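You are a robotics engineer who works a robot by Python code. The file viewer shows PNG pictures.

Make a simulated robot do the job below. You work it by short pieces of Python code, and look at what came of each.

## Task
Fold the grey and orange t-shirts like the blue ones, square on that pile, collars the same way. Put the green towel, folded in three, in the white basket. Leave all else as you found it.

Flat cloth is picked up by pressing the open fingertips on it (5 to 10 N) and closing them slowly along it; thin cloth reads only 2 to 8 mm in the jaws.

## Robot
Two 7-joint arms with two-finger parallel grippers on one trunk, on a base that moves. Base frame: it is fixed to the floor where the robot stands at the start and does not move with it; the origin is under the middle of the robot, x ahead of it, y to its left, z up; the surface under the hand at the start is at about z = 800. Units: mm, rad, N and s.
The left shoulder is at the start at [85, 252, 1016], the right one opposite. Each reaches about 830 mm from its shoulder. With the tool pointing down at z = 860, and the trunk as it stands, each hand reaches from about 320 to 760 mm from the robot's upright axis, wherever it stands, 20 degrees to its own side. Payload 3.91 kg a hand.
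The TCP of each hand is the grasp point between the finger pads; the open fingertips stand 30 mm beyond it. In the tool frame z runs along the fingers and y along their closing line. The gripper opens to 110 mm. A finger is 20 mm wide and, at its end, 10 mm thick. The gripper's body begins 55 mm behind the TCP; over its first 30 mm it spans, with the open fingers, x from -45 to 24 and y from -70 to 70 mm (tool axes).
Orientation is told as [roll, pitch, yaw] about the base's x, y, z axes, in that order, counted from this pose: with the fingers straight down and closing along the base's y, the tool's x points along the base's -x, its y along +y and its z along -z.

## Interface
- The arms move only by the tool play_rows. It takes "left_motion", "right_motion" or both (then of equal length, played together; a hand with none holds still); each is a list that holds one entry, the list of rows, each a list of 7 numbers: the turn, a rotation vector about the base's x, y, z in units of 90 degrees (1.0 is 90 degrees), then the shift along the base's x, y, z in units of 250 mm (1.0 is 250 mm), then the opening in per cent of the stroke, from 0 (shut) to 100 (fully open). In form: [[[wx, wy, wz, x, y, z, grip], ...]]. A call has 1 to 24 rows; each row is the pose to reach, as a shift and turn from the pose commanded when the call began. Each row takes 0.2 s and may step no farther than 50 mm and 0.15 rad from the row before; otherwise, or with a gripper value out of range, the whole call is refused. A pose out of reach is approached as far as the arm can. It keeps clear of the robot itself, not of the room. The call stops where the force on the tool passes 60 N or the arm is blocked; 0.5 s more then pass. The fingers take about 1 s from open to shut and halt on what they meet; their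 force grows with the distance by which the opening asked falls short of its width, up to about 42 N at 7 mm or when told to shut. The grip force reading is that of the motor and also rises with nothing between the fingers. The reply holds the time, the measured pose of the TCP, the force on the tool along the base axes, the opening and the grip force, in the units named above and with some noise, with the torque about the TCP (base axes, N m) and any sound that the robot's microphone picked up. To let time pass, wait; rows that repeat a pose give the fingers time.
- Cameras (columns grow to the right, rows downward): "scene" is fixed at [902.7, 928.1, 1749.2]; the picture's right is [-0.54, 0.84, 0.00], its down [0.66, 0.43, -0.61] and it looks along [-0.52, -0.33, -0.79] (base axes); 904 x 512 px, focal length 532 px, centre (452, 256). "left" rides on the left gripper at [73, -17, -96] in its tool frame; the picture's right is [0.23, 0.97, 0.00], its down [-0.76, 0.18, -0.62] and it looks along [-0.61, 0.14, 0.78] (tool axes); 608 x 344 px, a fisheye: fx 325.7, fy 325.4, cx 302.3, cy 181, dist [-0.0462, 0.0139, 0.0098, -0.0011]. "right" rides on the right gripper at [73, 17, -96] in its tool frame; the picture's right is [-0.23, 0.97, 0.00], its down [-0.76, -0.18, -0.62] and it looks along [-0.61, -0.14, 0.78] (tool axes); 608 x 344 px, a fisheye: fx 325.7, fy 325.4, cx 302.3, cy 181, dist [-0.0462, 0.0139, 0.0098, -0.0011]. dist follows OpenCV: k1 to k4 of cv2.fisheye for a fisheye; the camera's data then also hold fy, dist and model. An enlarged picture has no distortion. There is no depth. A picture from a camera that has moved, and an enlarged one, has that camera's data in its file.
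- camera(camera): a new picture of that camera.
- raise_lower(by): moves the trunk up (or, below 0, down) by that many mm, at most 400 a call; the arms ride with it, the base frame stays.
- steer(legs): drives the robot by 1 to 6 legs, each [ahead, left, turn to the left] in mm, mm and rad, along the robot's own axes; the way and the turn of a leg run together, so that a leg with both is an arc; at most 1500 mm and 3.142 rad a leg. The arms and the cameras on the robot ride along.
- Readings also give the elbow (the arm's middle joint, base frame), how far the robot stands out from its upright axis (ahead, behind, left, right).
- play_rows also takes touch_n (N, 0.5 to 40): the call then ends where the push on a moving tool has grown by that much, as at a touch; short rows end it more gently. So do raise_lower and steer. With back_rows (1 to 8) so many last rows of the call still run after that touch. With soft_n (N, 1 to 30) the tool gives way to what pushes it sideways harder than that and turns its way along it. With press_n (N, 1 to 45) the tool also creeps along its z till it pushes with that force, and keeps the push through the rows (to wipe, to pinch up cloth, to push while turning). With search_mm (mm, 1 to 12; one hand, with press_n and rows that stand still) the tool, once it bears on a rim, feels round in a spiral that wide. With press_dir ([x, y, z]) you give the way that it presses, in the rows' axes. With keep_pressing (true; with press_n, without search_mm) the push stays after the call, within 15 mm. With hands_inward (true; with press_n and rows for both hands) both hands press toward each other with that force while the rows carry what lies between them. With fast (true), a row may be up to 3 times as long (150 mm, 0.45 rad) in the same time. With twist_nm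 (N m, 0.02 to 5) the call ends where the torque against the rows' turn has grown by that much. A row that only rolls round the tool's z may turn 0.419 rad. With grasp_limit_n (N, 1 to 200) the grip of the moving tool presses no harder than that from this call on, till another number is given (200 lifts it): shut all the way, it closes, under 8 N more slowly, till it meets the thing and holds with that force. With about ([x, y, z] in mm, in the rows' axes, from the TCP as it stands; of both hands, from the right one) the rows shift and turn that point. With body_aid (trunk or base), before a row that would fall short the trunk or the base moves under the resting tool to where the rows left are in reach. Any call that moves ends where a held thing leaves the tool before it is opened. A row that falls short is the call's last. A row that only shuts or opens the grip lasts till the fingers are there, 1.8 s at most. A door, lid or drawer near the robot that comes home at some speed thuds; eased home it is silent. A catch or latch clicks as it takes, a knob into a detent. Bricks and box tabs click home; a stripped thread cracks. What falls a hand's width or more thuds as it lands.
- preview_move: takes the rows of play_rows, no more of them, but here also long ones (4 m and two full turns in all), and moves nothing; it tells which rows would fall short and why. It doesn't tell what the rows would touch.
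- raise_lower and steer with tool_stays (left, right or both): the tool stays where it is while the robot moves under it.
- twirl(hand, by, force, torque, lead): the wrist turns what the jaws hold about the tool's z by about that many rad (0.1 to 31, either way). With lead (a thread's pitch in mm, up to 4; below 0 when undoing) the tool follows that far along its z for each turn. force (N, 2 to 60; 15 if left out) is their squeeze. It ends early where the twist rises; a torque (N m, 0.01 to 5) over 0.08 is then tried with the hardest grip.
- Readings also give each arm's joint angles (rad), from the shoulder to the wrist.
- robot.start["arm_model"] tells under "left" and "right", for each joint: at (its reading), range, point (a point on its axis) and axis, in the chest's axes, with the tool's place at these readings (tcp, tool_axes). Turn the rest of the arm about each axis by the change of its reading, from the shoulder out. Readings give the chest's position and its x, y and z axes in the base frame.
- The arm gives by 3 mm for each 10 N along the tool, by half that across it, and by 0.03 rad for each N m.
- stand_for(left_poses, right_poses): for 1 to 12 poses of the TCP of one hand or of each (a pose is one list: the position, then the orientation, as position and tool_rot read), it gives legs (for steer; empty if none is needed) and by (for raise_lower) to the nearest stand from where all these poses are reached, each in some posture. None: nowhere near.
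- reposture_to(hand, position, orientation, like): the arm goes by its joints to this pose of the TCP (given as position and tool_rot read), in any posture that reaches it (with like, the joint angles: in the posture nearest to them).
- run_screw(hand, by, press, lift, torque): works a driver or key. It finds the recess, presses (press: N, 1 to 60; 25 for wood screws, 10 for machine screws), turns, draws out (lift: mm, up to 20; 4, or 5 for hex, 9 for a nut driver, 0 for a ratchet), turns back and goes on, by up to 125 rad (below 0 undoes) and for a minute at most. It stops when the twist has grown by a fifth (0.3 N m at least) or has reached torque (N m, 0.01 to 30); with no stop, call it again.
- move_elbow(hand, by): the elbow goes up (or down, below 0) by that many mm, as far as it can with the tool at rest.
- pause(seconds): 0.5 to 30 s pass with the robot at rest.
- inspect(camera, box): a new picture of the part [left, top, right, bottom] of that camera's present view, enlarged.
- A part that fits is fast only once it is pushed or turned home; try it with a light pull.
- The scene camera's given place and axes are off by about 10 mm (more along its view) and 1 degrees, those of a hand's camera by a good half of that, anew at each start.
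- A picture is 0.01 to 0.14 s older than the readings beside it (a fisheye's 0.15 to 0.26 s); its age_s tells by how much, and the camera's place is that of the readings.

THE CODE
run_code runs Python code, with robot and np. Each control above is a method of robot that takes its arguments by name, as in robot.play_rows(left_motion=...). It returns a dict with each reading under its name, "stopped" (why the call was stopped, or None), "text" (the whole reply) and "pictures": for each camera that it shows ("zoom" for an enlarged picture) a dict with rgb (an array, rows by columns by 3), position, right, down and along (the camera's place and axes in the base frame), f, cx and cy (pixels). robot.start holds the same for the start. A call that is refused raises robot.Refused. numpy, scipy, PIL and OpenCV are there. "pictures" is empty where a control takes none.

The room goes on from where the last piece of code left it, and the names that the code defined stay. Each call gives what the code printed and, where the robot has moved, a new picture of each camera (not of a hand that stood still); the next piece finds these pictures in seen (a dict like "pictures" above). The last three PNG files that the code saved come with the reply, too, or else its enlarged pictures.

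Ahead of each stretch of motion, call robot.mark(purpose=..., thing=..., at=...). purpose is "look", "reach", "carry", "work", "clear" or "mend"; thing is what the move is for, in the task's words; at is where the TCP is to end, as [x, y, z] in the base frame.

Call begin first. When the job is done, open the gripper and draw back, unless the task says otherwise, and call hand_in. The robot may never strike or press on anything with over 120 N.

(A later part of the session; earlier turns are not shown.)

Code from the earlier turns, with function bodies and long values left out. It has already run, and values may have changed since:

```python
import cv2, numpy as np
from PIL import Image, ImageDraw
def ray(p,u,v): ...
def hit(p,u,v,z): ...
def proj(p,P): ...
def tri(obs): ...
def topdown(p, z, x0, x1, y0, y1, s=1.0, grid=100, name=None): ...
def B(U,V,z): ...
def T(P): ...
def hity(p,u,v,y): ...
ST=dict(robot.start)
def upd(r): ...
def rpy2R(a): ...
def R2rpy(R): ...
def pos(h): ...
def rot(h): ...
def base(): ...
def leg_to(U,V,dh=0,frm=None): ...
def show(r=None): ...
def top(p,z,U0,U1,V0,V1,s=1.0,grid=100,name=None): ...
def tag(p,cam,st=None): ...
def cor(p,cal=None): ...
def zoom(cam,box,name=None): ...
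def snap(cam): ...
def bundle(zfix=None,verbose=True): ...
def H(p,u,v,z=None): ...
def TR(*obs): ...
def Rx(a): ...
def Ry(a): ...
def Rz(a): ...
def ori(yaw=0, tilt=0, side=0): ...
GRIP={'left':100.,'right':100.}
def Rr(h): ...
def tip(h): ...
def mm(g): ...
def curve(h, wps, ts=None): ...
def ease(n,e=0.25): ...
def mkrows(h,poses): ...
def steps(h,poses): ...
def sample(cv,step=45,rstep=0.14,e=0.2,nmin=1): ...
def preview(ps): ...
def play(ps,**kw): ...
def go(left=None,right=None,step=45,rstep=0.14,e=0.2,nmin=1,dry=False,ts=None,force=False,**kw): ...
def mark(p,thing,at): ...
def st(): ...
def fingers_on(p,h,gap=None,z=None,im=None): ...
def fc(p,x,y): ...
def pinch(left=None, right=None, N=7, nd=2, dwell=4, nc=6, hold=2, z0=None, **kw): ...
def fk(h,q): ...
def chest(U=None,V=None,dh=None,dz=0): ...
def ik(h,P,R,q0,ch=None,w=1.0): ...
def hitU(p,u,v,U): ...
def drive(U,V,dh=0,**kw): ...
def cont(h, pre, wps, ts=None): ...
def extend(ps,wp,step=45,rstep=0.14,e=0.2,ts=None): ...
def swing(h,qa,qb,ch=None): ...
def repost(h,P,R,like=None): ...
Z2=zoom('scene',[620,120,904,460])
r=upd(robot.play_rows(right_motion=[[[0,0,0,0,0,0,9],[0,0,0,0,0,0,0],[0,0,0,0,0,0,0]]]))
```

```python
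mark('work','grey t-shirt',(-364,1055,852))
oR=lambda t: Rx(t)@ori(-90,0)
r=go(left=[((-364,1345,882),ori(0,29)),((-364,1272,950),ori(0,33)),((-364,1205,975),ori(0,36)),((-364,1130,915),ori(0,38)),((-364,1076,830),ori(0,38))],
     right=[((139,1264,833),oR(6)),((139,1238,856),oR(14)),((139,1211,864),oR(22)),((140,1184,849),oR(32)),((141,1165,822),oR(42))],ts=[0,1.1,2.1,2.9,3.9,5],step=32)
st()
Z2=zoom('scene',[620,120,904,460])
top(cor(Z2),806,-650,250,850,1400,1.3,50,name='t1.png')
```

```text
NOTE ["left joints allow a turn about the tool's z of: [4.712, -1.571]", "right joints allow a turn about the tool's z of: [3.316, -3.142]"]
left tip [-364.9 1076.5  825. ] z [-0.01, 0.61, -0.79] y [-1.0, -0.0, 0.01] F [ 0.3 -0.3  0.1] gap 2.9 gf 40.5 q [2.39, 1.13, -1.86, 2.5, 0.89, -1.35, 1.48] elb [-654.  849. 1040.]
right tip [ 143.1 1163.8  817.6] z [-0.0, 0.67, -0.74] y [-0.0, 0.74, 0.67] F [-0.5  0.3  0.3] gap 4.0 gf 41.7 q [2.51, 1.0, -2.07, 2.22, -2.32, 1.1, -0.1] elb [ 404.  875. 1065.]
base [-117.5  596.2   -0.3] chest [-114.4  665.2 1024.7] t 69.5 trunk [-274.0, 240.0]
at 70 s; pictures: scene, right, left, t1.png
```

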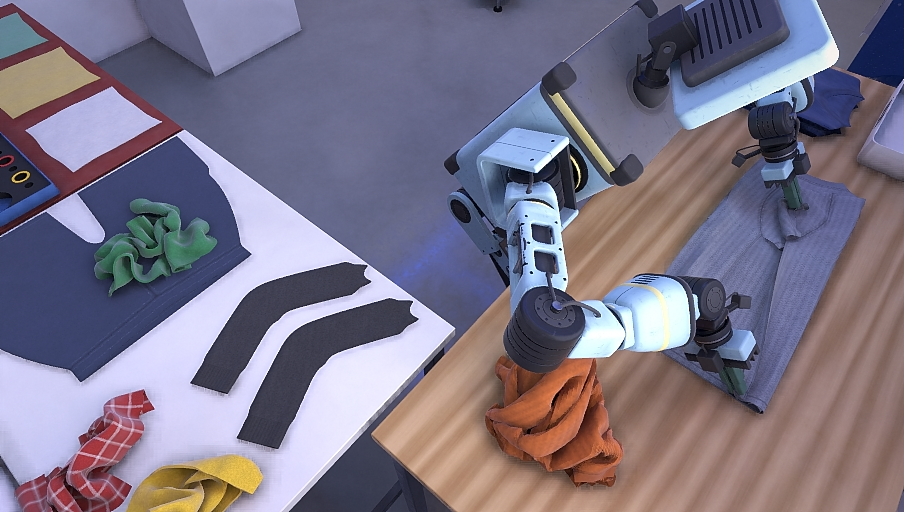

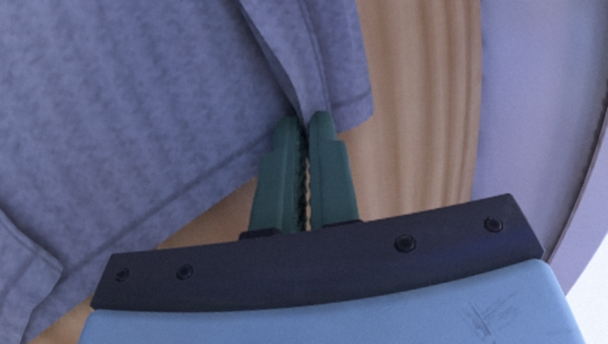

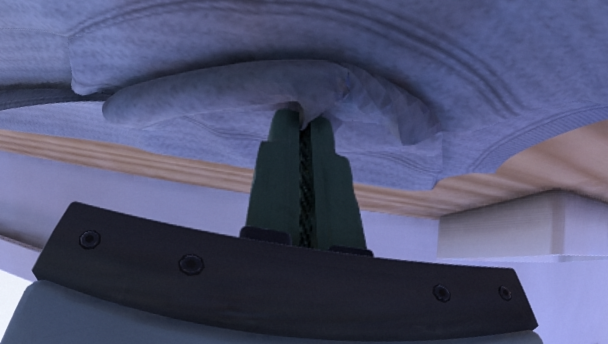

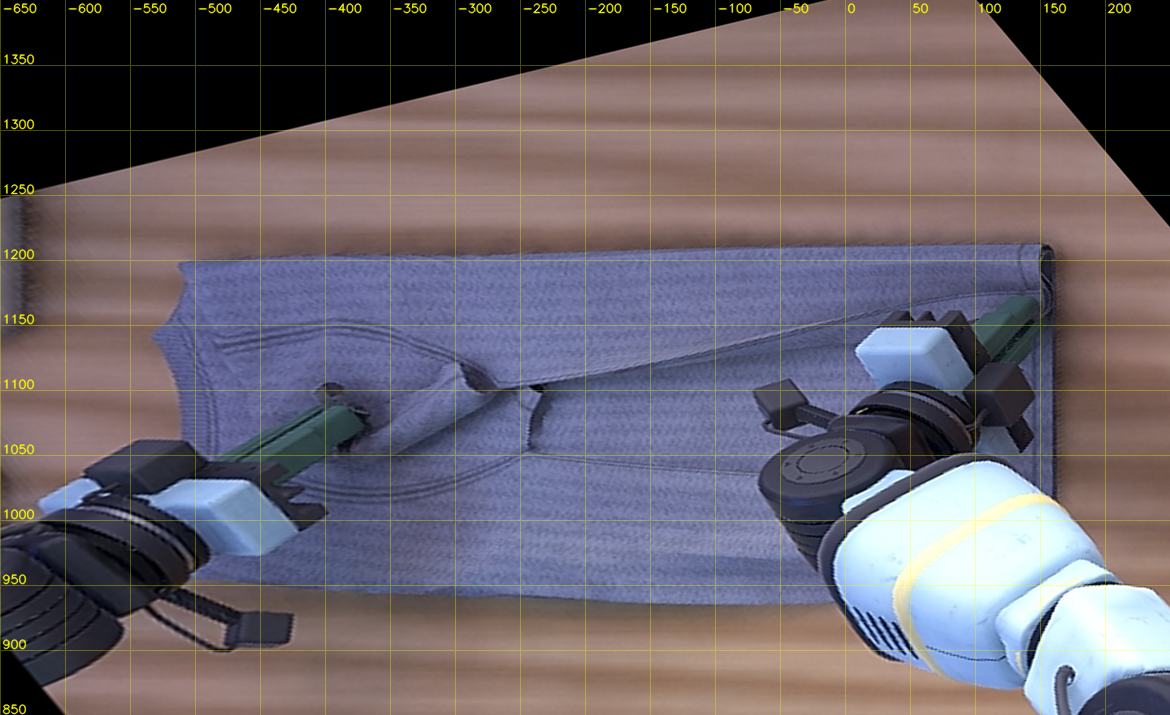

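```python
mark('clear','grey t-shirt',(-350,1120,890))
Pl=tip('left'); Pr=tip('right')
ps={'left':[(Pl+[0,-2,0],Rr('left'),mm(20)),(Pl+[0,-4,1],Rr('left'),mm(38)),(Pl+[0,-8,6],Rr('left'),mm(44))],
    'right':[(Pr+[0,-2,4],Rr('right'),mm(16)),(Pr+[0,-6,8],Rr('right'),mm(24)),(Pr+[0,-20,16],Rr('right'),mm(24))]}
q=extend(ps,dict(left=[((-360,1070,865),ori(0,25)),((-345,1125,885),ori(0,0),mm(50))],right=[((138,1125,870),oR(30)),((110,1160,905),ori(-90,0),mm(24))]))
print(len(q['left']),preview(q))
r=play(q); st()
Z2=zoom('scene',[620,120,904,460])
top(cor(Z2),812,-650,250,850,1400,1.3,50,name='t1.png')
```

```text
10 left hand would fall short: row 3 (row 3: joint 4 at its end (1 is at the shoulder); short by 7.0 mm and 0.0 rad; another posture of the arm reaches the last pose; with body_aid the robot looks for a place from which the rows are in reach)
NOTE ['left hand out of reach, approached as far as the arm can: row 3 (row 3: joint 4 at its end (1 is at the shoulder); short by 7.0 mm and 0.0 rad)', "left joints allow a turn about the tool's z of: [4.712, -1.571]", "right joints allow a turn about the tool's z of: [3.316, -3.142]"]
left tip [-365.2 1074.2  825.9] z [-0.01, 0.61, -0.79] y [-1.0, -0.0, 0.01] F [-0.1 -0.3 -0.1] gap 43.6 gf 0.0 q [2.39, 1.14, -1.86, 2.51, 0.89, -1.35, 1.48] elb [-655.  848. 1040.]
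right tip [ 142.7 1143.7  833.6] z [-0.0, 0.67, -0.74] y [-0.0, 0.74, 0.67] F [-0.6  0.1 -0.3] gap 23.8 gf 0.1 q [2.57, 1.03, -2.08, 2.31, -2.31, 1.14, -0.09] elb [ 411.  863. 1072.]
base [-117.5  596.2   -0.2] chest [-114.5  665.3 1025.4] t 70.8 trunk [-274.0, 240.0]
at 71 s; pictures: scene, right, left, t1.png
```

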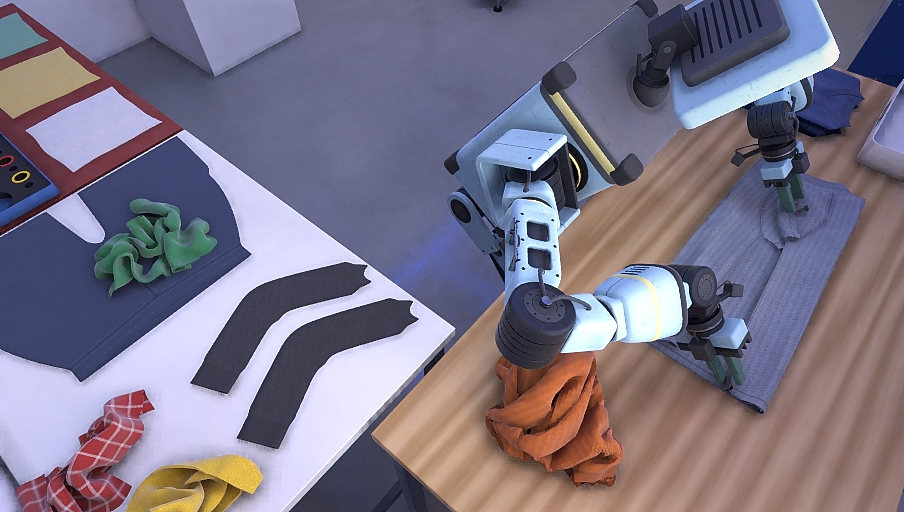

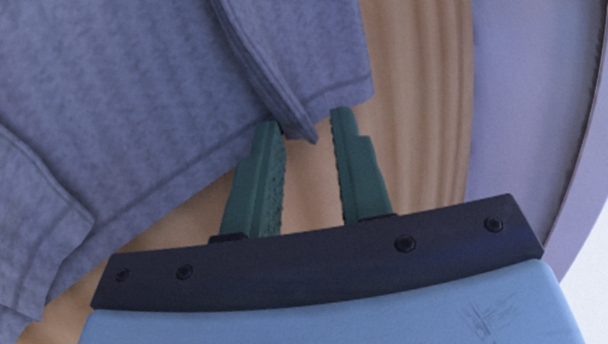

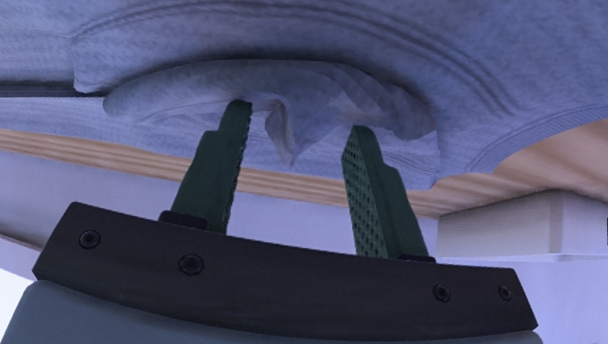

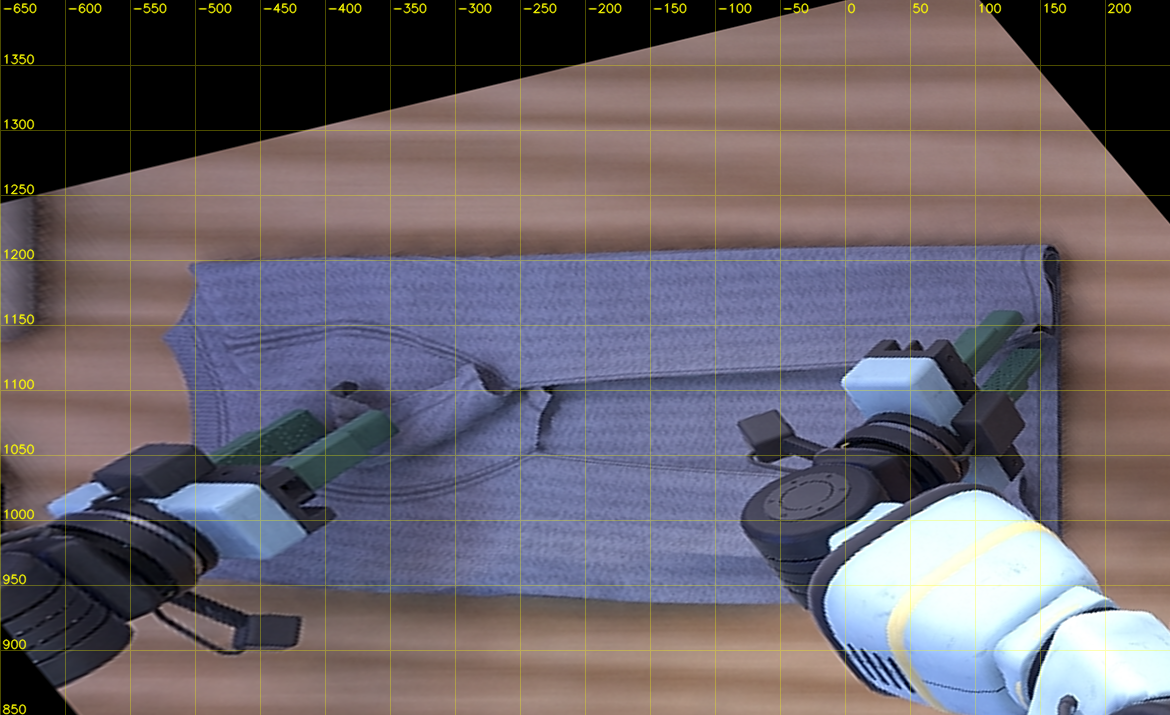

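```python
def run(ps,**kw):
    t=preview(ps)
    if 'every row is in reach' not in t: print(t); raise RuntimeError('not moved')
    return play(ps,**kw)
mark('work','grey t-shirt',(-338,960,880))
r=go(left=[((-358,1090,852),ori(0,25)),((-342,1122,845),ori(0,10),mm(50)),((-340,1115,819),ori(0,2)),((-340,1060,817),ori(0,0)),((-340,1010,816),ori(0,0)),((-340,968,816),ori(0,-4)),((-345,955,860),ori(0,-6))],
     right=[((143,1138,826),oR(28)),((143,1122,820),oR(16)),((143,1105,818),oR(10)),((143,1088,818),oR(6)),((143,1080,850),oR(3)),((135,1090,890),oR(0)),((120,1100,930),oR(0))],
     ts=[0,1,2,2.8,4,5.1,6.1,7],step=28,e=0.1)
st()
Z2=zoom('scene',[620,120,904,460])
top(cor(Z2),812,-650,250,850,1400,1.3,50,name='t1.png')
```

```text
NOTE ["left joints allow a turn about the tool's z of: [4.363, -1.745]", "right joints allow a turn about the tool's z of: [3.665, -2.443]"]
left tip [-345.5  954.   859.7] z [0.0, -0.1, -1.0] y [-1.0, 0.0, -0.0] F [-0.4 -0.3  0.1] gap 49.7 gf 0.2 q [2.55, 1.03, -1.74, 2.36, 1.9, -1.57, 1.31] elb [-636.  868. 1080.]
right tip [ 119.8 1100.8  930.3] z [-0.0, -0.0, -1.0] y [-0.0, 1.0, -0.0] F [ 0.  -0.1 -0.1] gap 23.8 gf 0.1 q [2.66, 0.81, -1.79, 1.81, -1.22, 1.62, -0.6] elb [ 358.  906. 1124.]
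base [-117.5  596.2   -0.3] chest [-114.4  665.  1026.1] t 74.6 trunk [-274.0, 240.0]
at 75 s; pictures: scene, right, left, t1.png
```

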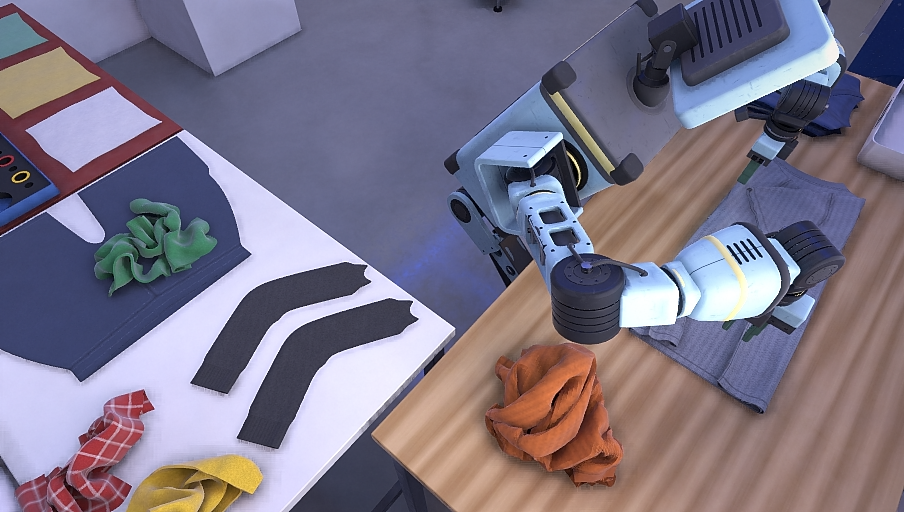

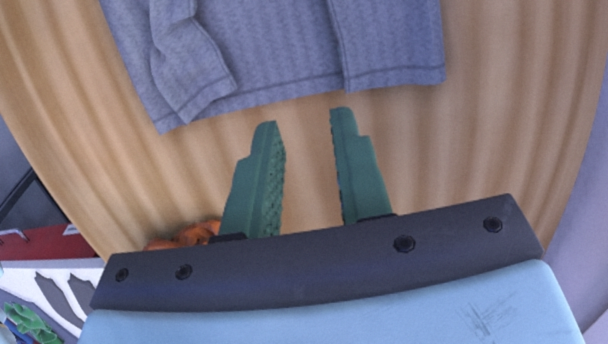

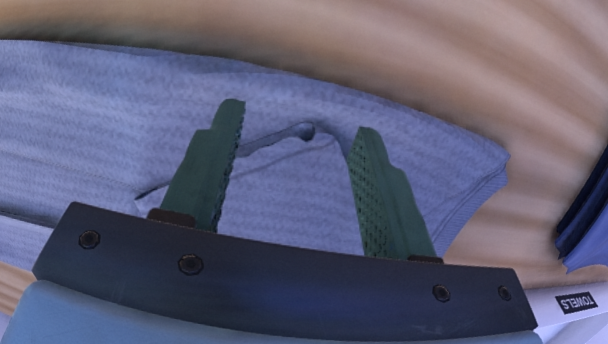

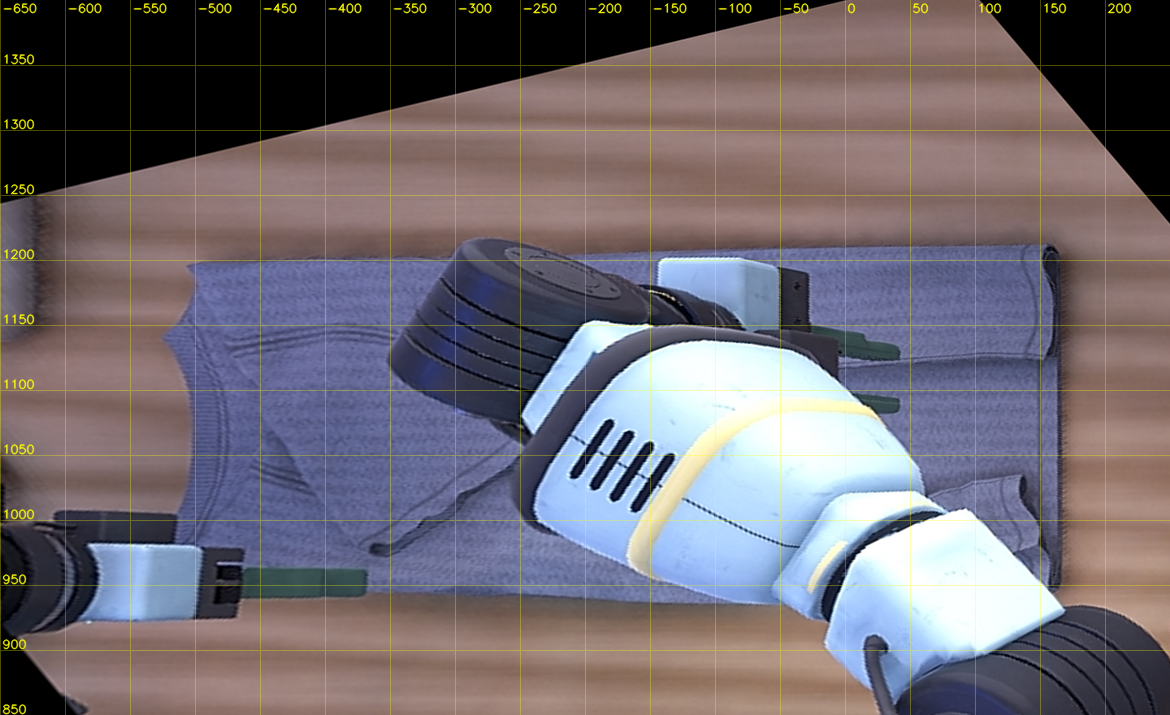

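```python
mark('mend','grey t-shirt',(-455,950,840))
r=go(left=[((-420,980,850),ori(0,0),mm(24)),((-455,992,822),ori(0,0),mm(22))])
ps={'left':[(np.array((-455,992,z),float),ori(0,0),mm(22)) for z in(818,815,813,811,809,807,805,803,801)]}
r=play(ps,touch_n=1.0); st()
ZL=zoom('left',[200,20,450,220],'z1.png')
```

```text
NOTE ["left joints allow a turn about the tool's z of: [3.84, -1.92]"]
NOTE ["left joints allow a turn about the tool's z of: [3.84, -1.92]", "stopped in row 9 (left hand): the force on the tool changed by as much as was asked; the commanded pose now lies on the row's line, as far along as the tool got"]
STOPPED stopped in row 9 (left hand): the force on the tool changed by as much as was asked; the commanded pose now lies on the row's line, as far along as the tool got
left tip [-454.4  991.9  804.2] z [0.0, -0.0, -1.0] y [-1.0, -0.0, -0.0] F [-0.4 -0.1  1. ] gap 22.3 gf 0.0 q [2.42, 1.34, -1.81, 2.28, 1.61, -1.53, 0.94] elb [-684.  785. 1035.]
right tip [ 120.  1100.8  930.1] z [-0.0, -0.0, -1.0] y [-0.0, 1.0, -0.0] F [-0.1 -0.1 -0.1] gap 23.8 gf 0.1 q [2.65, 0.81, -1.79, 1.81, -1.22, 1.62, -0.6] elb [ 359.  906. 1126.]
base [-117.5  596.2   -0.3] chest [-114.6  664.5 1028.3] t 78.2 trunk [-277.0, 237.0]
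at 78 s; pictures: scene, left, z1.png
```

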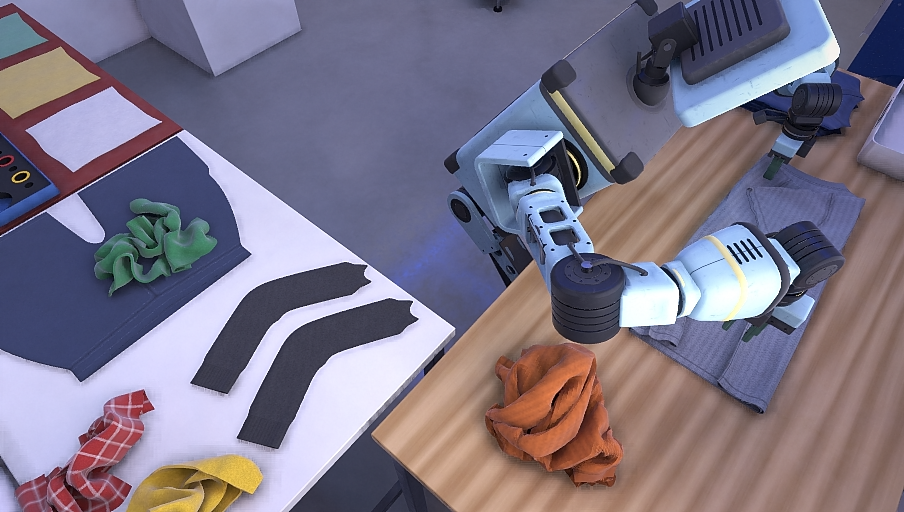

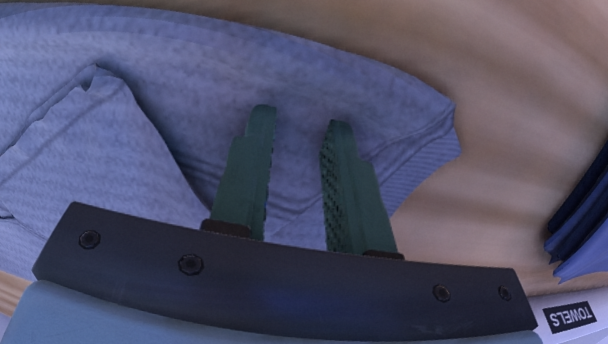

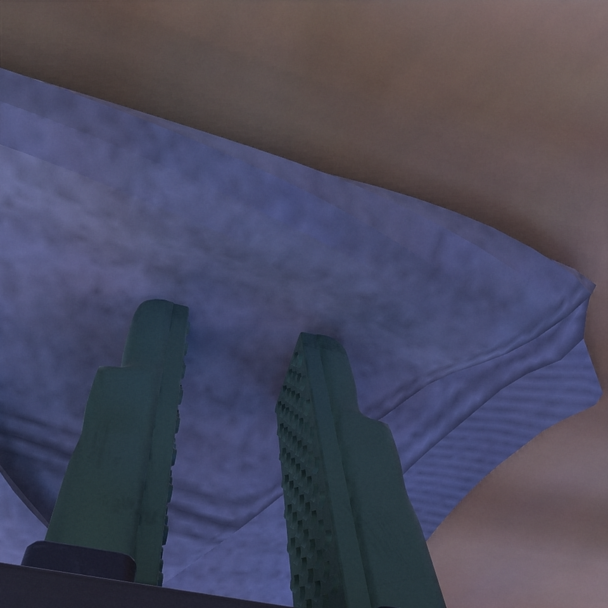

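```python
ps={'left':[(np.array(p,float),ori(0,0),mm(22)) for p in[(-454,986,804.6),(-454,976,804.6),(-454,965,804.6),(-454,956,804.6),(-454,951,804.8),(-454,951,815),(-445,960,845),(-425,980,878),(-395,1005,900),(-360,1025,912)]]}
r=run(ps); st()
L10=snap('left')
Z2=zoom('scene',[620,120,904,460])
top(cor(Z2),808,-650,250,850,1400,1.3,50,name='t1.png')
```

```text
NOTE ["left joints allow a turn about the tool's z of: [4.189, -1.92]"]
left tip [-359.8 1025.1  911.8] z [-0.0, -0.0, -1.0] y [-1.0, 0.01, 0.0] F [-0.1 -0.4  0.1] gap 22.3 gf 0.1 q [2.57, 0.99, -1.65, 2.13, 1.88, -1.67, 1.15] elb [-627.  876. 1094.]
right tip [ 120.  1100.9  930.1] z [-0.0, -0.0, -1.0] y [-0.0, 1.0, -0.0] F [-0.6 -0.2  0.4] gap 23.8 gf 0.1 q [2.65, 0.81, -1.79, 1.81, -1.22, 1.62, -0.6] elb [ 358.  906. 1126.]
base [-117.4  596.2   -0.2] chest [-114.6  664.6 1028.2] t 80.6 trunk [-277.0, 237.0]
at 81 s; pictures: scene, left, t1.png
```

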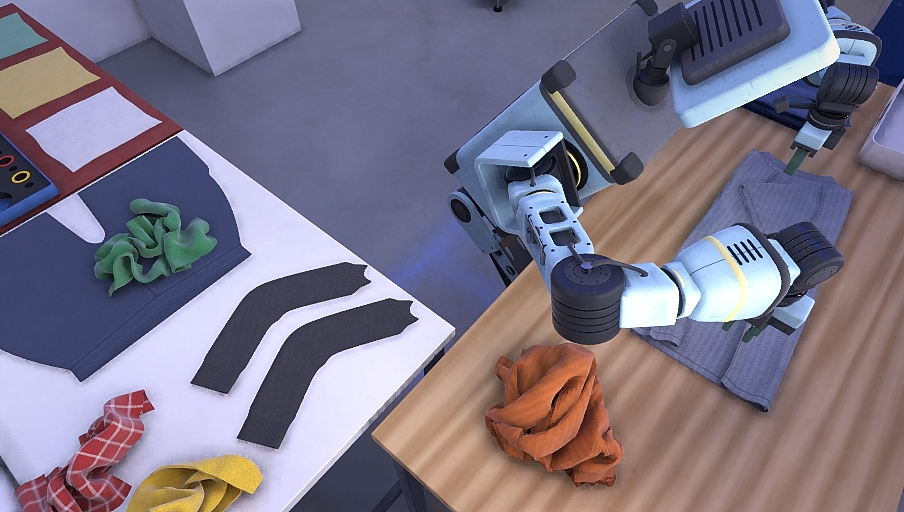

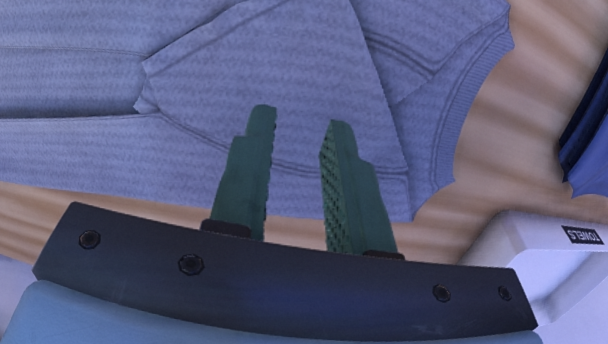

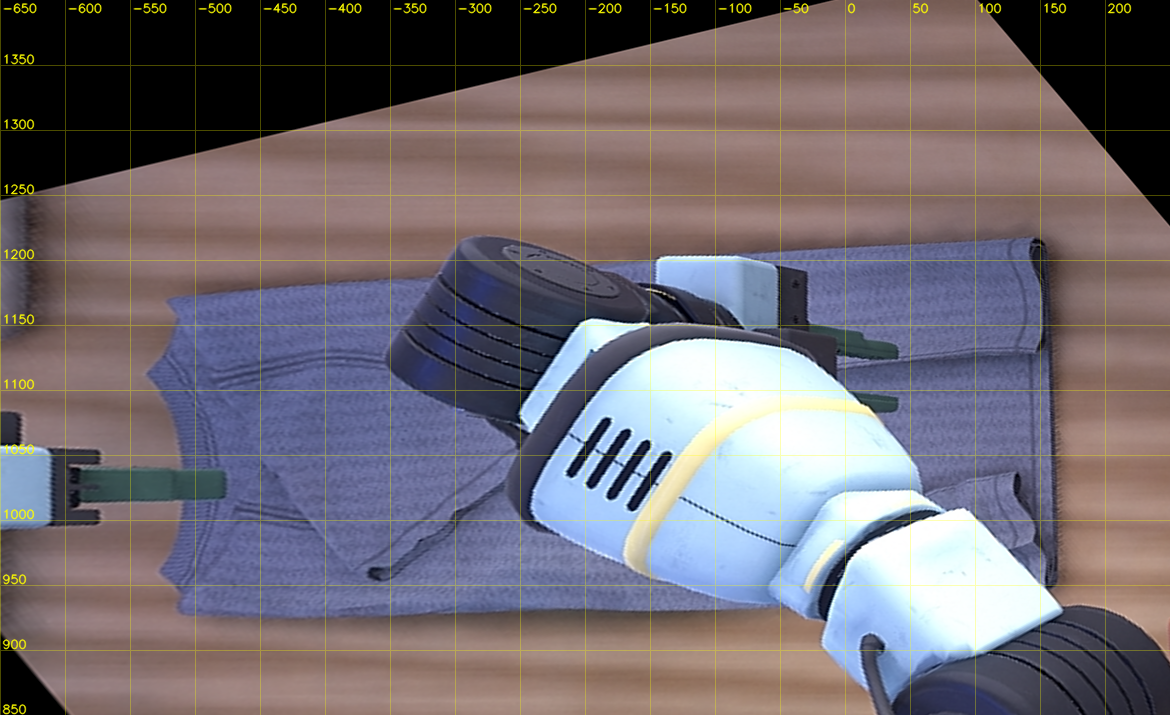

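```python
def chk(h,ch,poses,q0=None):
    q=np.array(ST[h+'_joint angles'] if q0 is None else q0)
    for P,R in poses:
        q,e,el=ik(h,P,R,q,ch); print(h,np.round(P).tolist(),np.round(q,2).tolist(),'err',round(e,1),'elb',np.round(el))
    return q
def relprev(bp,left=None,right=None):
    # preview poses as they would lie relative to the robot if it stood at bp=(U,V,deg)
    b=base(); D=Rz(b[2]-bp[2]); out={}
    for h,L in(('left',left),('right',right)):
        if L is None: continue
        out[h+'_motion']=[mkrows(h,[(np.array([b[0],b[1],0])+D@(np.array(P,float)-[bp[0],bp[1],0]),D@R,30) for P,R in L])]
    return robot.preview_move(**out)['text']
oH=lambda t,o=0: Rx(o)@Ry(-t)@ori(-178,0)   # t>0: fingers point toward +U
print(np.round(oH(30)[:,2],2))
B1=(15,580,-10); B2=(-320,590,5)
Lp=[((-100,1150,900),ori(-90,0)),((131,1195,805),oH(0)),((30,1190,905),oH(5,5)),((-70,1185,995),oH(10,10))]
Rp=[((130,1000,880),ori(-140,0)),((137,968,805),oH(0)),((38,963,905),oH(5,5)),((-62,958,995),oH(10,10))]
ql=chk('left',chest(*B1),Lp); qr=chk('right',chest(*B1),Rp); print(relprev(B1,Lp,Rp))
Lq=[((-280,1170,1020),oH(10,10)),((-390,1160,930),oH(20,5)),((-452,1156,830),oH(30))]
Rq=[((-272,943,1020),oH(10,10)),((-382,933,930),oH(20,5)),((-443,929,830),oH(30))]
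ql=chk('left',chest(*B2),Lq,ql); qr=chk('right',chest(*B2),Rq,qr); print(relprev(B2,Lp[:0]+[((-400,1150,950),ori(-90,0))]+Lq,[((-200,1000,950),ori(-140,0))]+Rq))
```

```text
[ 0.5  0.  -0.9]
left [-100, 1150, 900] [2.43, 0.73, -1.61, 1.69, 1.77, -1.67, -0.42] err 0.0 elb [-366.  998. 1082.]
left [131, 1195, 805] [2.23, 0.0, -1.65, 0.93, 1.66, -1.54, -2.01] err 0.0 elb [-129. 1029. 1032.]
left [30, 1190, 905] [2.38, 0.4, -1.56, 1.41, 1.69, -1.58, -1.92] err 0.0 elb [-261. 1032. 1081.]
left [-70, 1185, 995] [2.5, 0.69, -1.46, 1.59, 1.75, -1.65, -2.01] err 0.0 elb [-357.  996. 1107.]
right [130, 1000, 880] [2.66, 0.34, -1.84, 1.92, -1.17, 1.33, 0.59] err 0.0 elb [ 412.  891. 1161.]
right [137, 968, 805] [2.63, 0.32, -2.01, 2.08, -1.3, 1.13, 1.39] err 0.0 elb [ 411.  897. 1148.]
right [38, 963, 905] [2.81, 0.04, -1.8, 1.86, -1.09, 1.32, 1.48] err 0.0 elb [ 311.  892. 1207.]
right [-62, 958, 995] [2.94, -0.28, -1.63, 1.44, -1.0, 1.59, 1.45] err 0.0 elb [ 203.  864. 1230.]
right hand would fall short: row 4 (row 4: the arm would meet the robot's body; short by 34.0 mm and 0.035 rad; the last pose is in reach with the trunk moved by 200.0 mm; with body_aid the robot looks for a place from which the rows are in reach)
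left [-280, 1170, 1020] [2.55, -0.04, -1.44, 1.04, 1.78, -1.61, -2.08] err 0.0 elb [-559.  963. 1140.]
left [-390, 1160, 930] [2.32, 0.39, -1.42, 1.47, 1.8, -1.45, -2.11] err 0.0 elb [-703.  958. 1066.]
left [-452, 1156, 830] [2.08, 0.61, -1.41, 1.53, 1.84, -1.29, -2.32] err 0.0 elb [-766.  926.  992.]
right [-272, 943, 1020] [2.94, 0.37, -1.57, 2.06, -0.96, 1.69, 1.72] err 0.0 elb [  -3.  937. 1238.]
right [-382, 933, 930] [2.79, -0.1, -1.71, 1.75, -0.98, 1.66, 1.79] err 0.0 elb [-159.  961. 1202.]
right [-443, 929, 830] [2.29, -0.37, -1.65, 1.39, -1.31, 1.98, 1.82] err 1.6 elb [-248.  980. 1047.]
left hand would fall short: row 2, 3, 4 (row 2: joint 1, 7 at its end (1 is at the shoulder); short by 23.0 mm and 0.82 rad; another posture of the arm reaches the last pose; with body_aid the robot looks for a place from which the rows are in reach)
right hand would fall short: row 2, 3, 4 (row 2: the arm would meet the robot's body; short by 63.0 mm and 0.367 rad; no clear posture reaches the last pose from here; it does with the base 71.0 mm ahead and 71.0 to the left; it does with the tool turned by [0.052, 0.262, 0.0] rad about the base axes; with body_aid the robot looks for a place from which the rows are in reach)
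at 81 s; pictures: scene
```

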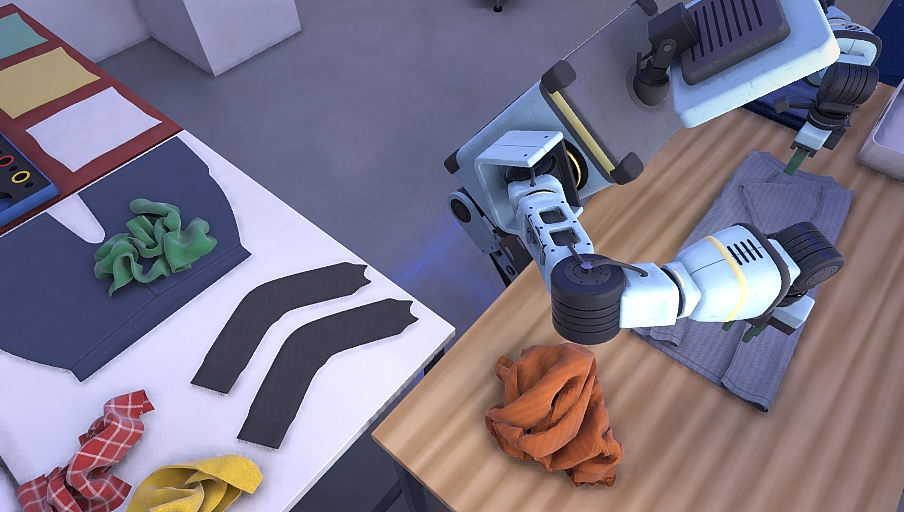

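```python
def sh(L,d): return [(np.array(P,float)+d,R) for P,R in L]
for B1,ride,tl,tr in(((-20,575,0),310,22,8),((0,590,0),330,15,3),((20,590,0),350,10,0)):
    Lp=[((-100,1150,900),ori(-90,0)),((131,1195,805),oH(0,tl)),((30,1188,905),oH(10,tl)),((-50,1183,985),oH(15,tl))]
    Rp=[((130,1000,880),ori(-140,0)),((137,968,805),oH(0,tr)),((36,961,905),oH(-12,tr)),((-44,956,985),oH(-22,tr))]
    Lq=[((-425,1162,900),oH(15,10)),((-452,1156,830),oH(15,5))]
    Rq=[((-418,935,900),oH(-10,0)),((-445,929,830),oH(0,0))]
    d=np.array([ride,0,0])
    print(B1,ride,relprev(B1,Lp+sh(Lq,d),Rp+sh(Rq,d)))
```

```text
(-20, 575, 0) 310 left hand would fall short: row 2, 4, 5 (row 2: the arm would meet the robot's body; short by 38.0 mm and 0.227 rad; another posture of the arm reaches the last pose; with body_aid the robot looks for a place from which the rows are in reach)
(0, 590, 0) 330 left hand would fall short: row 2 (row 2: the arm would meet the robot's body; short by 13.0 mm and 0.087 rad; another posture of the arm reaches the last pose; with body_aid the robot looks for a place from which the rows are in reach)
(20, 590, 0) 350 every row is in reach
at 81 s; pictures: scene
```

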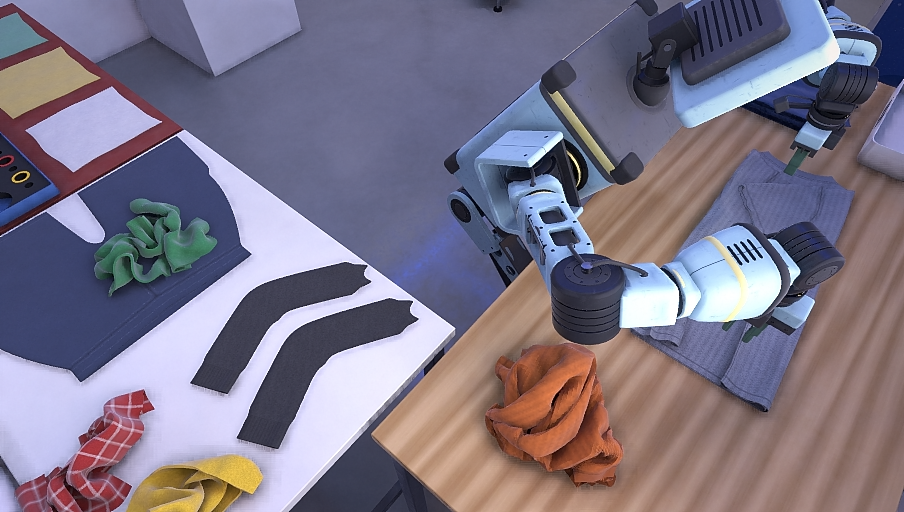

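```python
mark('reach','grey t-shirt',(131,1195,855))
r=drive(33,592,0,tool_stays='right')
r=go(left=[((-60,1150,905),ori(-85,0),mm(38)),((100,1190,865),oH(0,8)),((129,1193,832),oH(0,8))],right=[((135,1020,900),ori(-135,0),mm(38)),((138,975,865),oH(0,0)),((138,968,838),oH(0,0))],ts=[0,2,4,4.6])
st()
ZL=zoom('left',[200,20,400,220]); ZR=zoom('right',[210,40,410,240])
Image.fromarray(np.hstack([fingers_on(ZL,'left',z=808),fingers_on(ZR,'right',z=811)])).save('z1.png')
```

```text
NOTE ["left joints allow a turn about the tool's z of: [2.269, -3.665]", "right joints allow a turn about the tool's z of: [2.269, -3.84]"]
NOTE ["left joints allow a turn about the tool's z of: [0.873, -4.887]", "right joints allow a turn about the tool's z of: [1.571, -4.538]"]
left tip [ 128.7 1193.   831.3] z [0.0, 0.14, -0.99] y [1.0, 0.03, 0.01] F [-0.2  0.1  0.2] gap 38.5 gf 0.1 q [2.27, -0.16, -1.62, 0.96, 1.56, -1.51, -1.99] elb [-135. 1000. 1045.]
right tip [137.7 968.5 838.1] z [-0.01, -0.0, -1.0] y [1.0, 0.03, -0.01] F [-0.1 -0.3  0. ] gap 36.7 gf 0.1 q [2.59, 0.56, -1.84, 2.25, -1.32, 1.32, 1.58] elb [ 440.  955. 1127.]
base [ 35.9 590.7   0. ] chest [  35.9  661.1 1027.6] t 91.7 trunk [-276.0, 238.0]
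at 92 s; pictures: scene, right, left, z1.png
```

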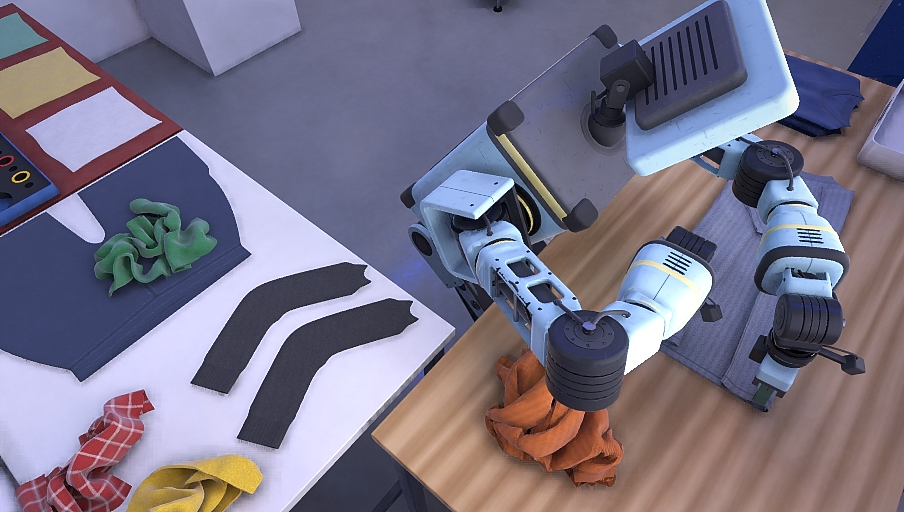

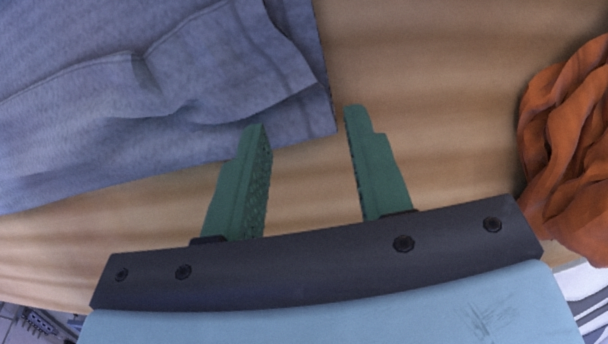

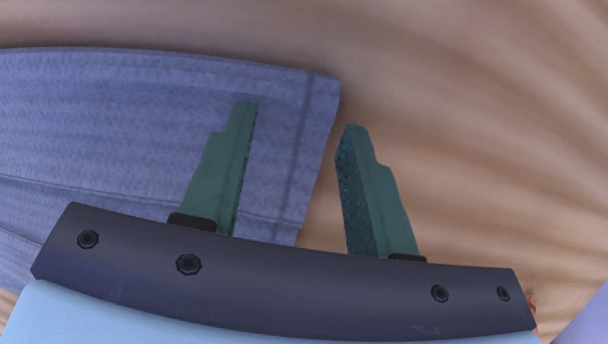

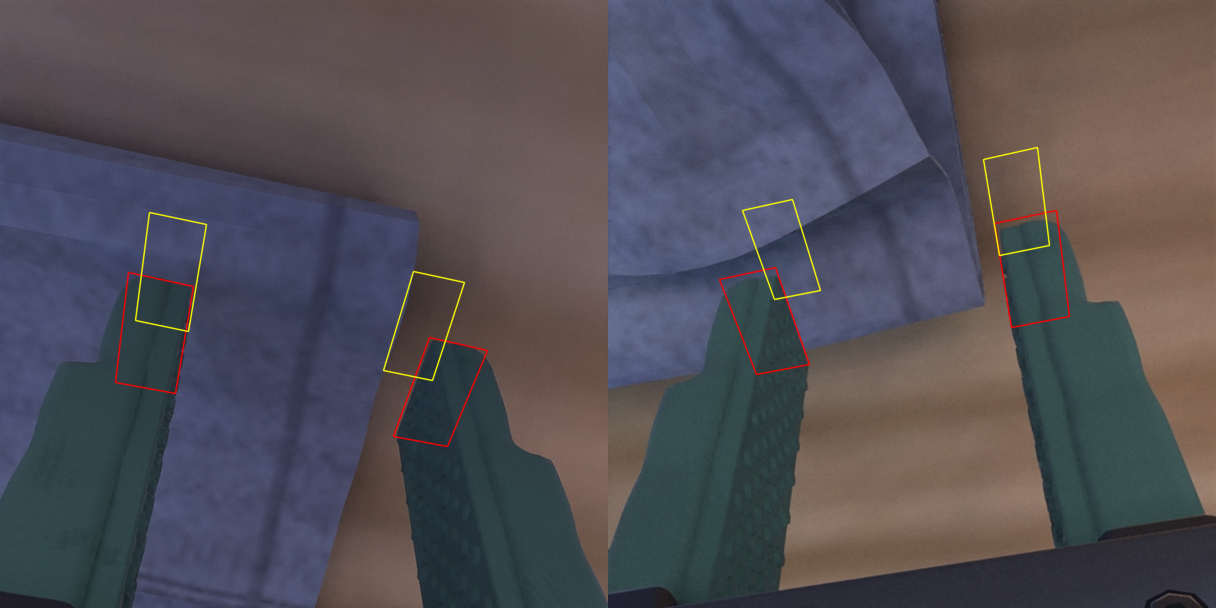

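```python
def pinch(left=None,right=None,N=7,nd=2,dwell=4,nc=4,hold=3,**kw):
    ps={}
    for h,d in(('left',left),('right',right)):
        if d is None: continue
        P0=tip(h); P1=np.array(d['at'],float); R=d.get('R',Rr(h)); g=GRIP[h]; sh_=np.r_[np.array(d.get('shift',(0,0)),float),0][:3]
        L=[(np.r_[P0[:2]+(P1-P0)[:2]*min(1,s*1.6),P0[2]+(P1-P0)[2]*s],R,g) for s in np.arange(1,nd+1)/nd]+[(P1,R,g)]*dwell
        gs=np.linspace(g,mm(13),nc+1)[1:]
        L+=[(P1+sh_*(1-x/g),R,x) for x in gs]+[(P1+sh_,R,0)]*hold
        ps[h]=L
    return play(ps,press_n=N,**kw)
mark('work','grey t-shirt',(100,1190,835))
r=pinch(left=dict(at=(115,1193,811),shift=(-15,0)),right=dict(at=(122,971,815),shift=(-15,0)),nd=3)
st()
ZL=zoom('left',[200,20,400,220]); ZR=zoom('right',[210,40,410,240])
Image.fromarray(np.hstack([ZL['rgb'],ZR['rgb']])).save('z1.png')
```

```text
NOTE ["left joints allow a turn about the tool's z of: [1.047, -4.887]", "right joints allow a turn about the tool's z of: [1.571, -4.538]"]
left tip [ 101.7 1194.2  802.2] z [0.01, 0.14, -0.99] y [1.0, 0.03, 0.02] F [ 1.6 -1.   6. ] gap 4.3 gf 9.2 q [2.22, -0.06, -1.63, 1.08, 1.51, -1.47, -1.96] elb [-166. 1007. 1028.]
right tip [107.3 970.6 806. ] z [-0.0, 0.0, -1.0] y [1.0, 0.03, -0.0] F [ 2.2 -1.4  8.4] gap 5.0 gf 11.5 q [2.51, 0.44, -1.87, 2.2, -1.41, 1.27, 1.66] elb [ 405.  976. 1110.]
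base [ 35.9 590.7   0. ] chest [  36.2  660.  1027.8] t 94.8 trunk [-276.0, 238.0]
at 95 s; pictures: scene, right, left, z1.png
```

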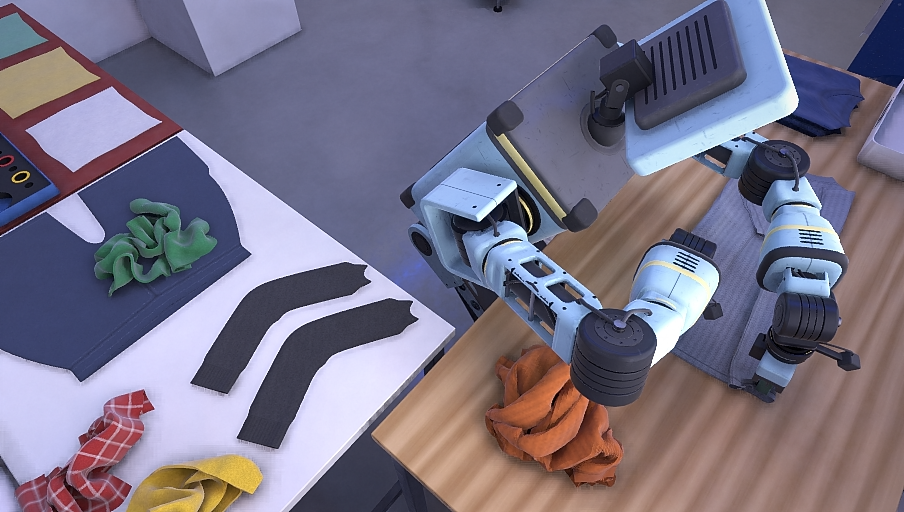

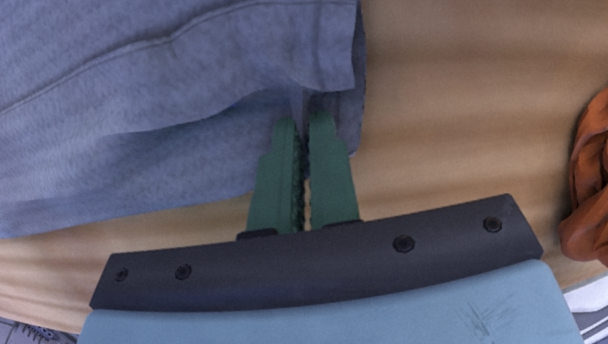

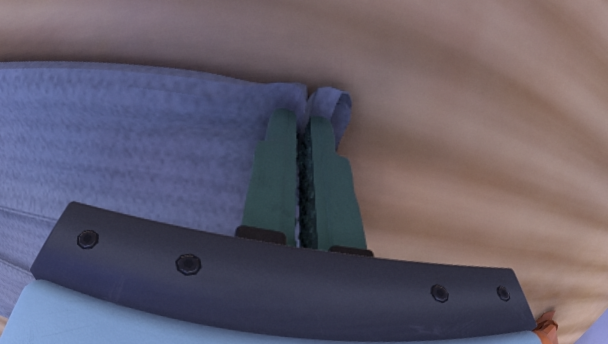

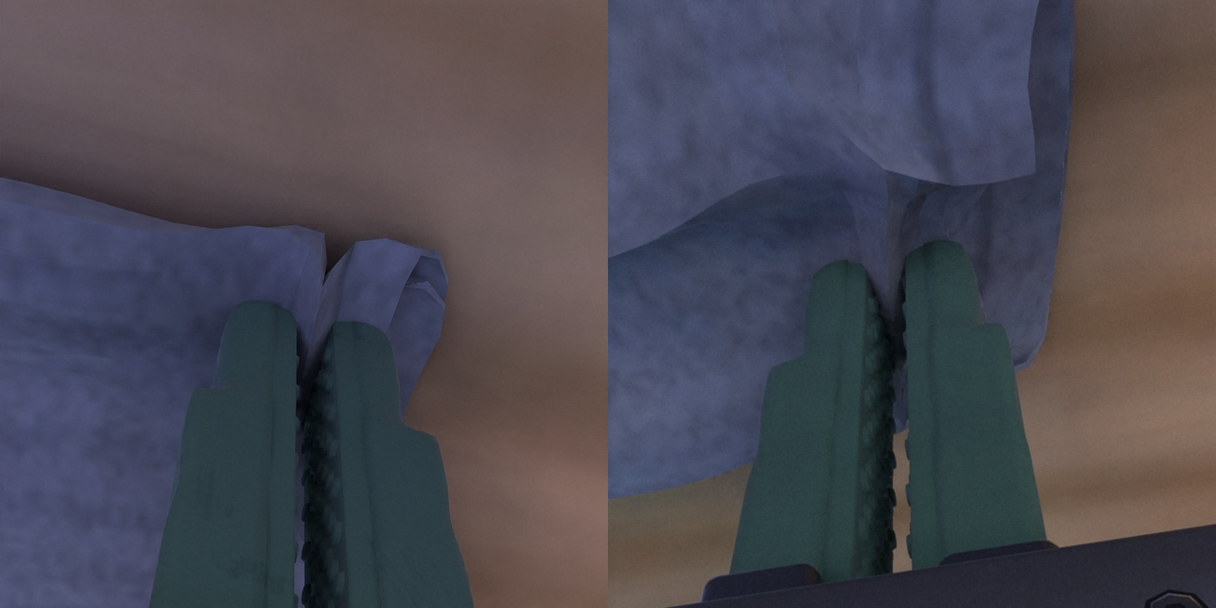

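```python
mark('work','grey t-shirt',(-440,1160,860))
r=go(left=[((88,1193,822),oH(1,8)),((25,1189,892),oH(8,9)),((-42,1184,968),oH(14,10))],right=[((94,970,826),oH(-1,0)),((31,966,895),oH(-10,0)),((-36,961,971),oH(-20,0))],ts=[0,0.6,2,3.3],step=32,grasp_limit_n=40)
st()
Z=zoom('scene',[600,120,904,440],'z1.png')
```

```text
NOTE ["left joints allow a turn about the tool's z of: [0.873, -5.061]", "right joints allow a turn about the tool's z of: [1.222, -4.712]"]
left tip [ -43.4 1185.   964.4] z [0.24, 0.17, -0.96] y [0.97, -0.01, 0.24] F [-0.2 -0.4  0. ] gap 4.0 gf 9.3 q [2.38, 0.46, -1.39, 1.49, 1.7, -1.56, -2.07] elb [-338.  981. 1084.]
right tip [-36.2 961.1 968.9] z [-0.34, -0.0, -0.94] y [0.94, 0.04, -0.34] F [-0.1  0.3 -1.1] gap 4.7 gf 10.2 q [2.62, 0.27, -1.51, 1.95, -1.15, 1.22, 1.66] elb [ 348.  973. 1161.]
base [ 35.9 590.7   0. ] chest [  36.1  660.9 1028.7] t 97.5 trunk [-276.0, 238.0]
at 98 s; pictures: scene, right, left, z1.png
```

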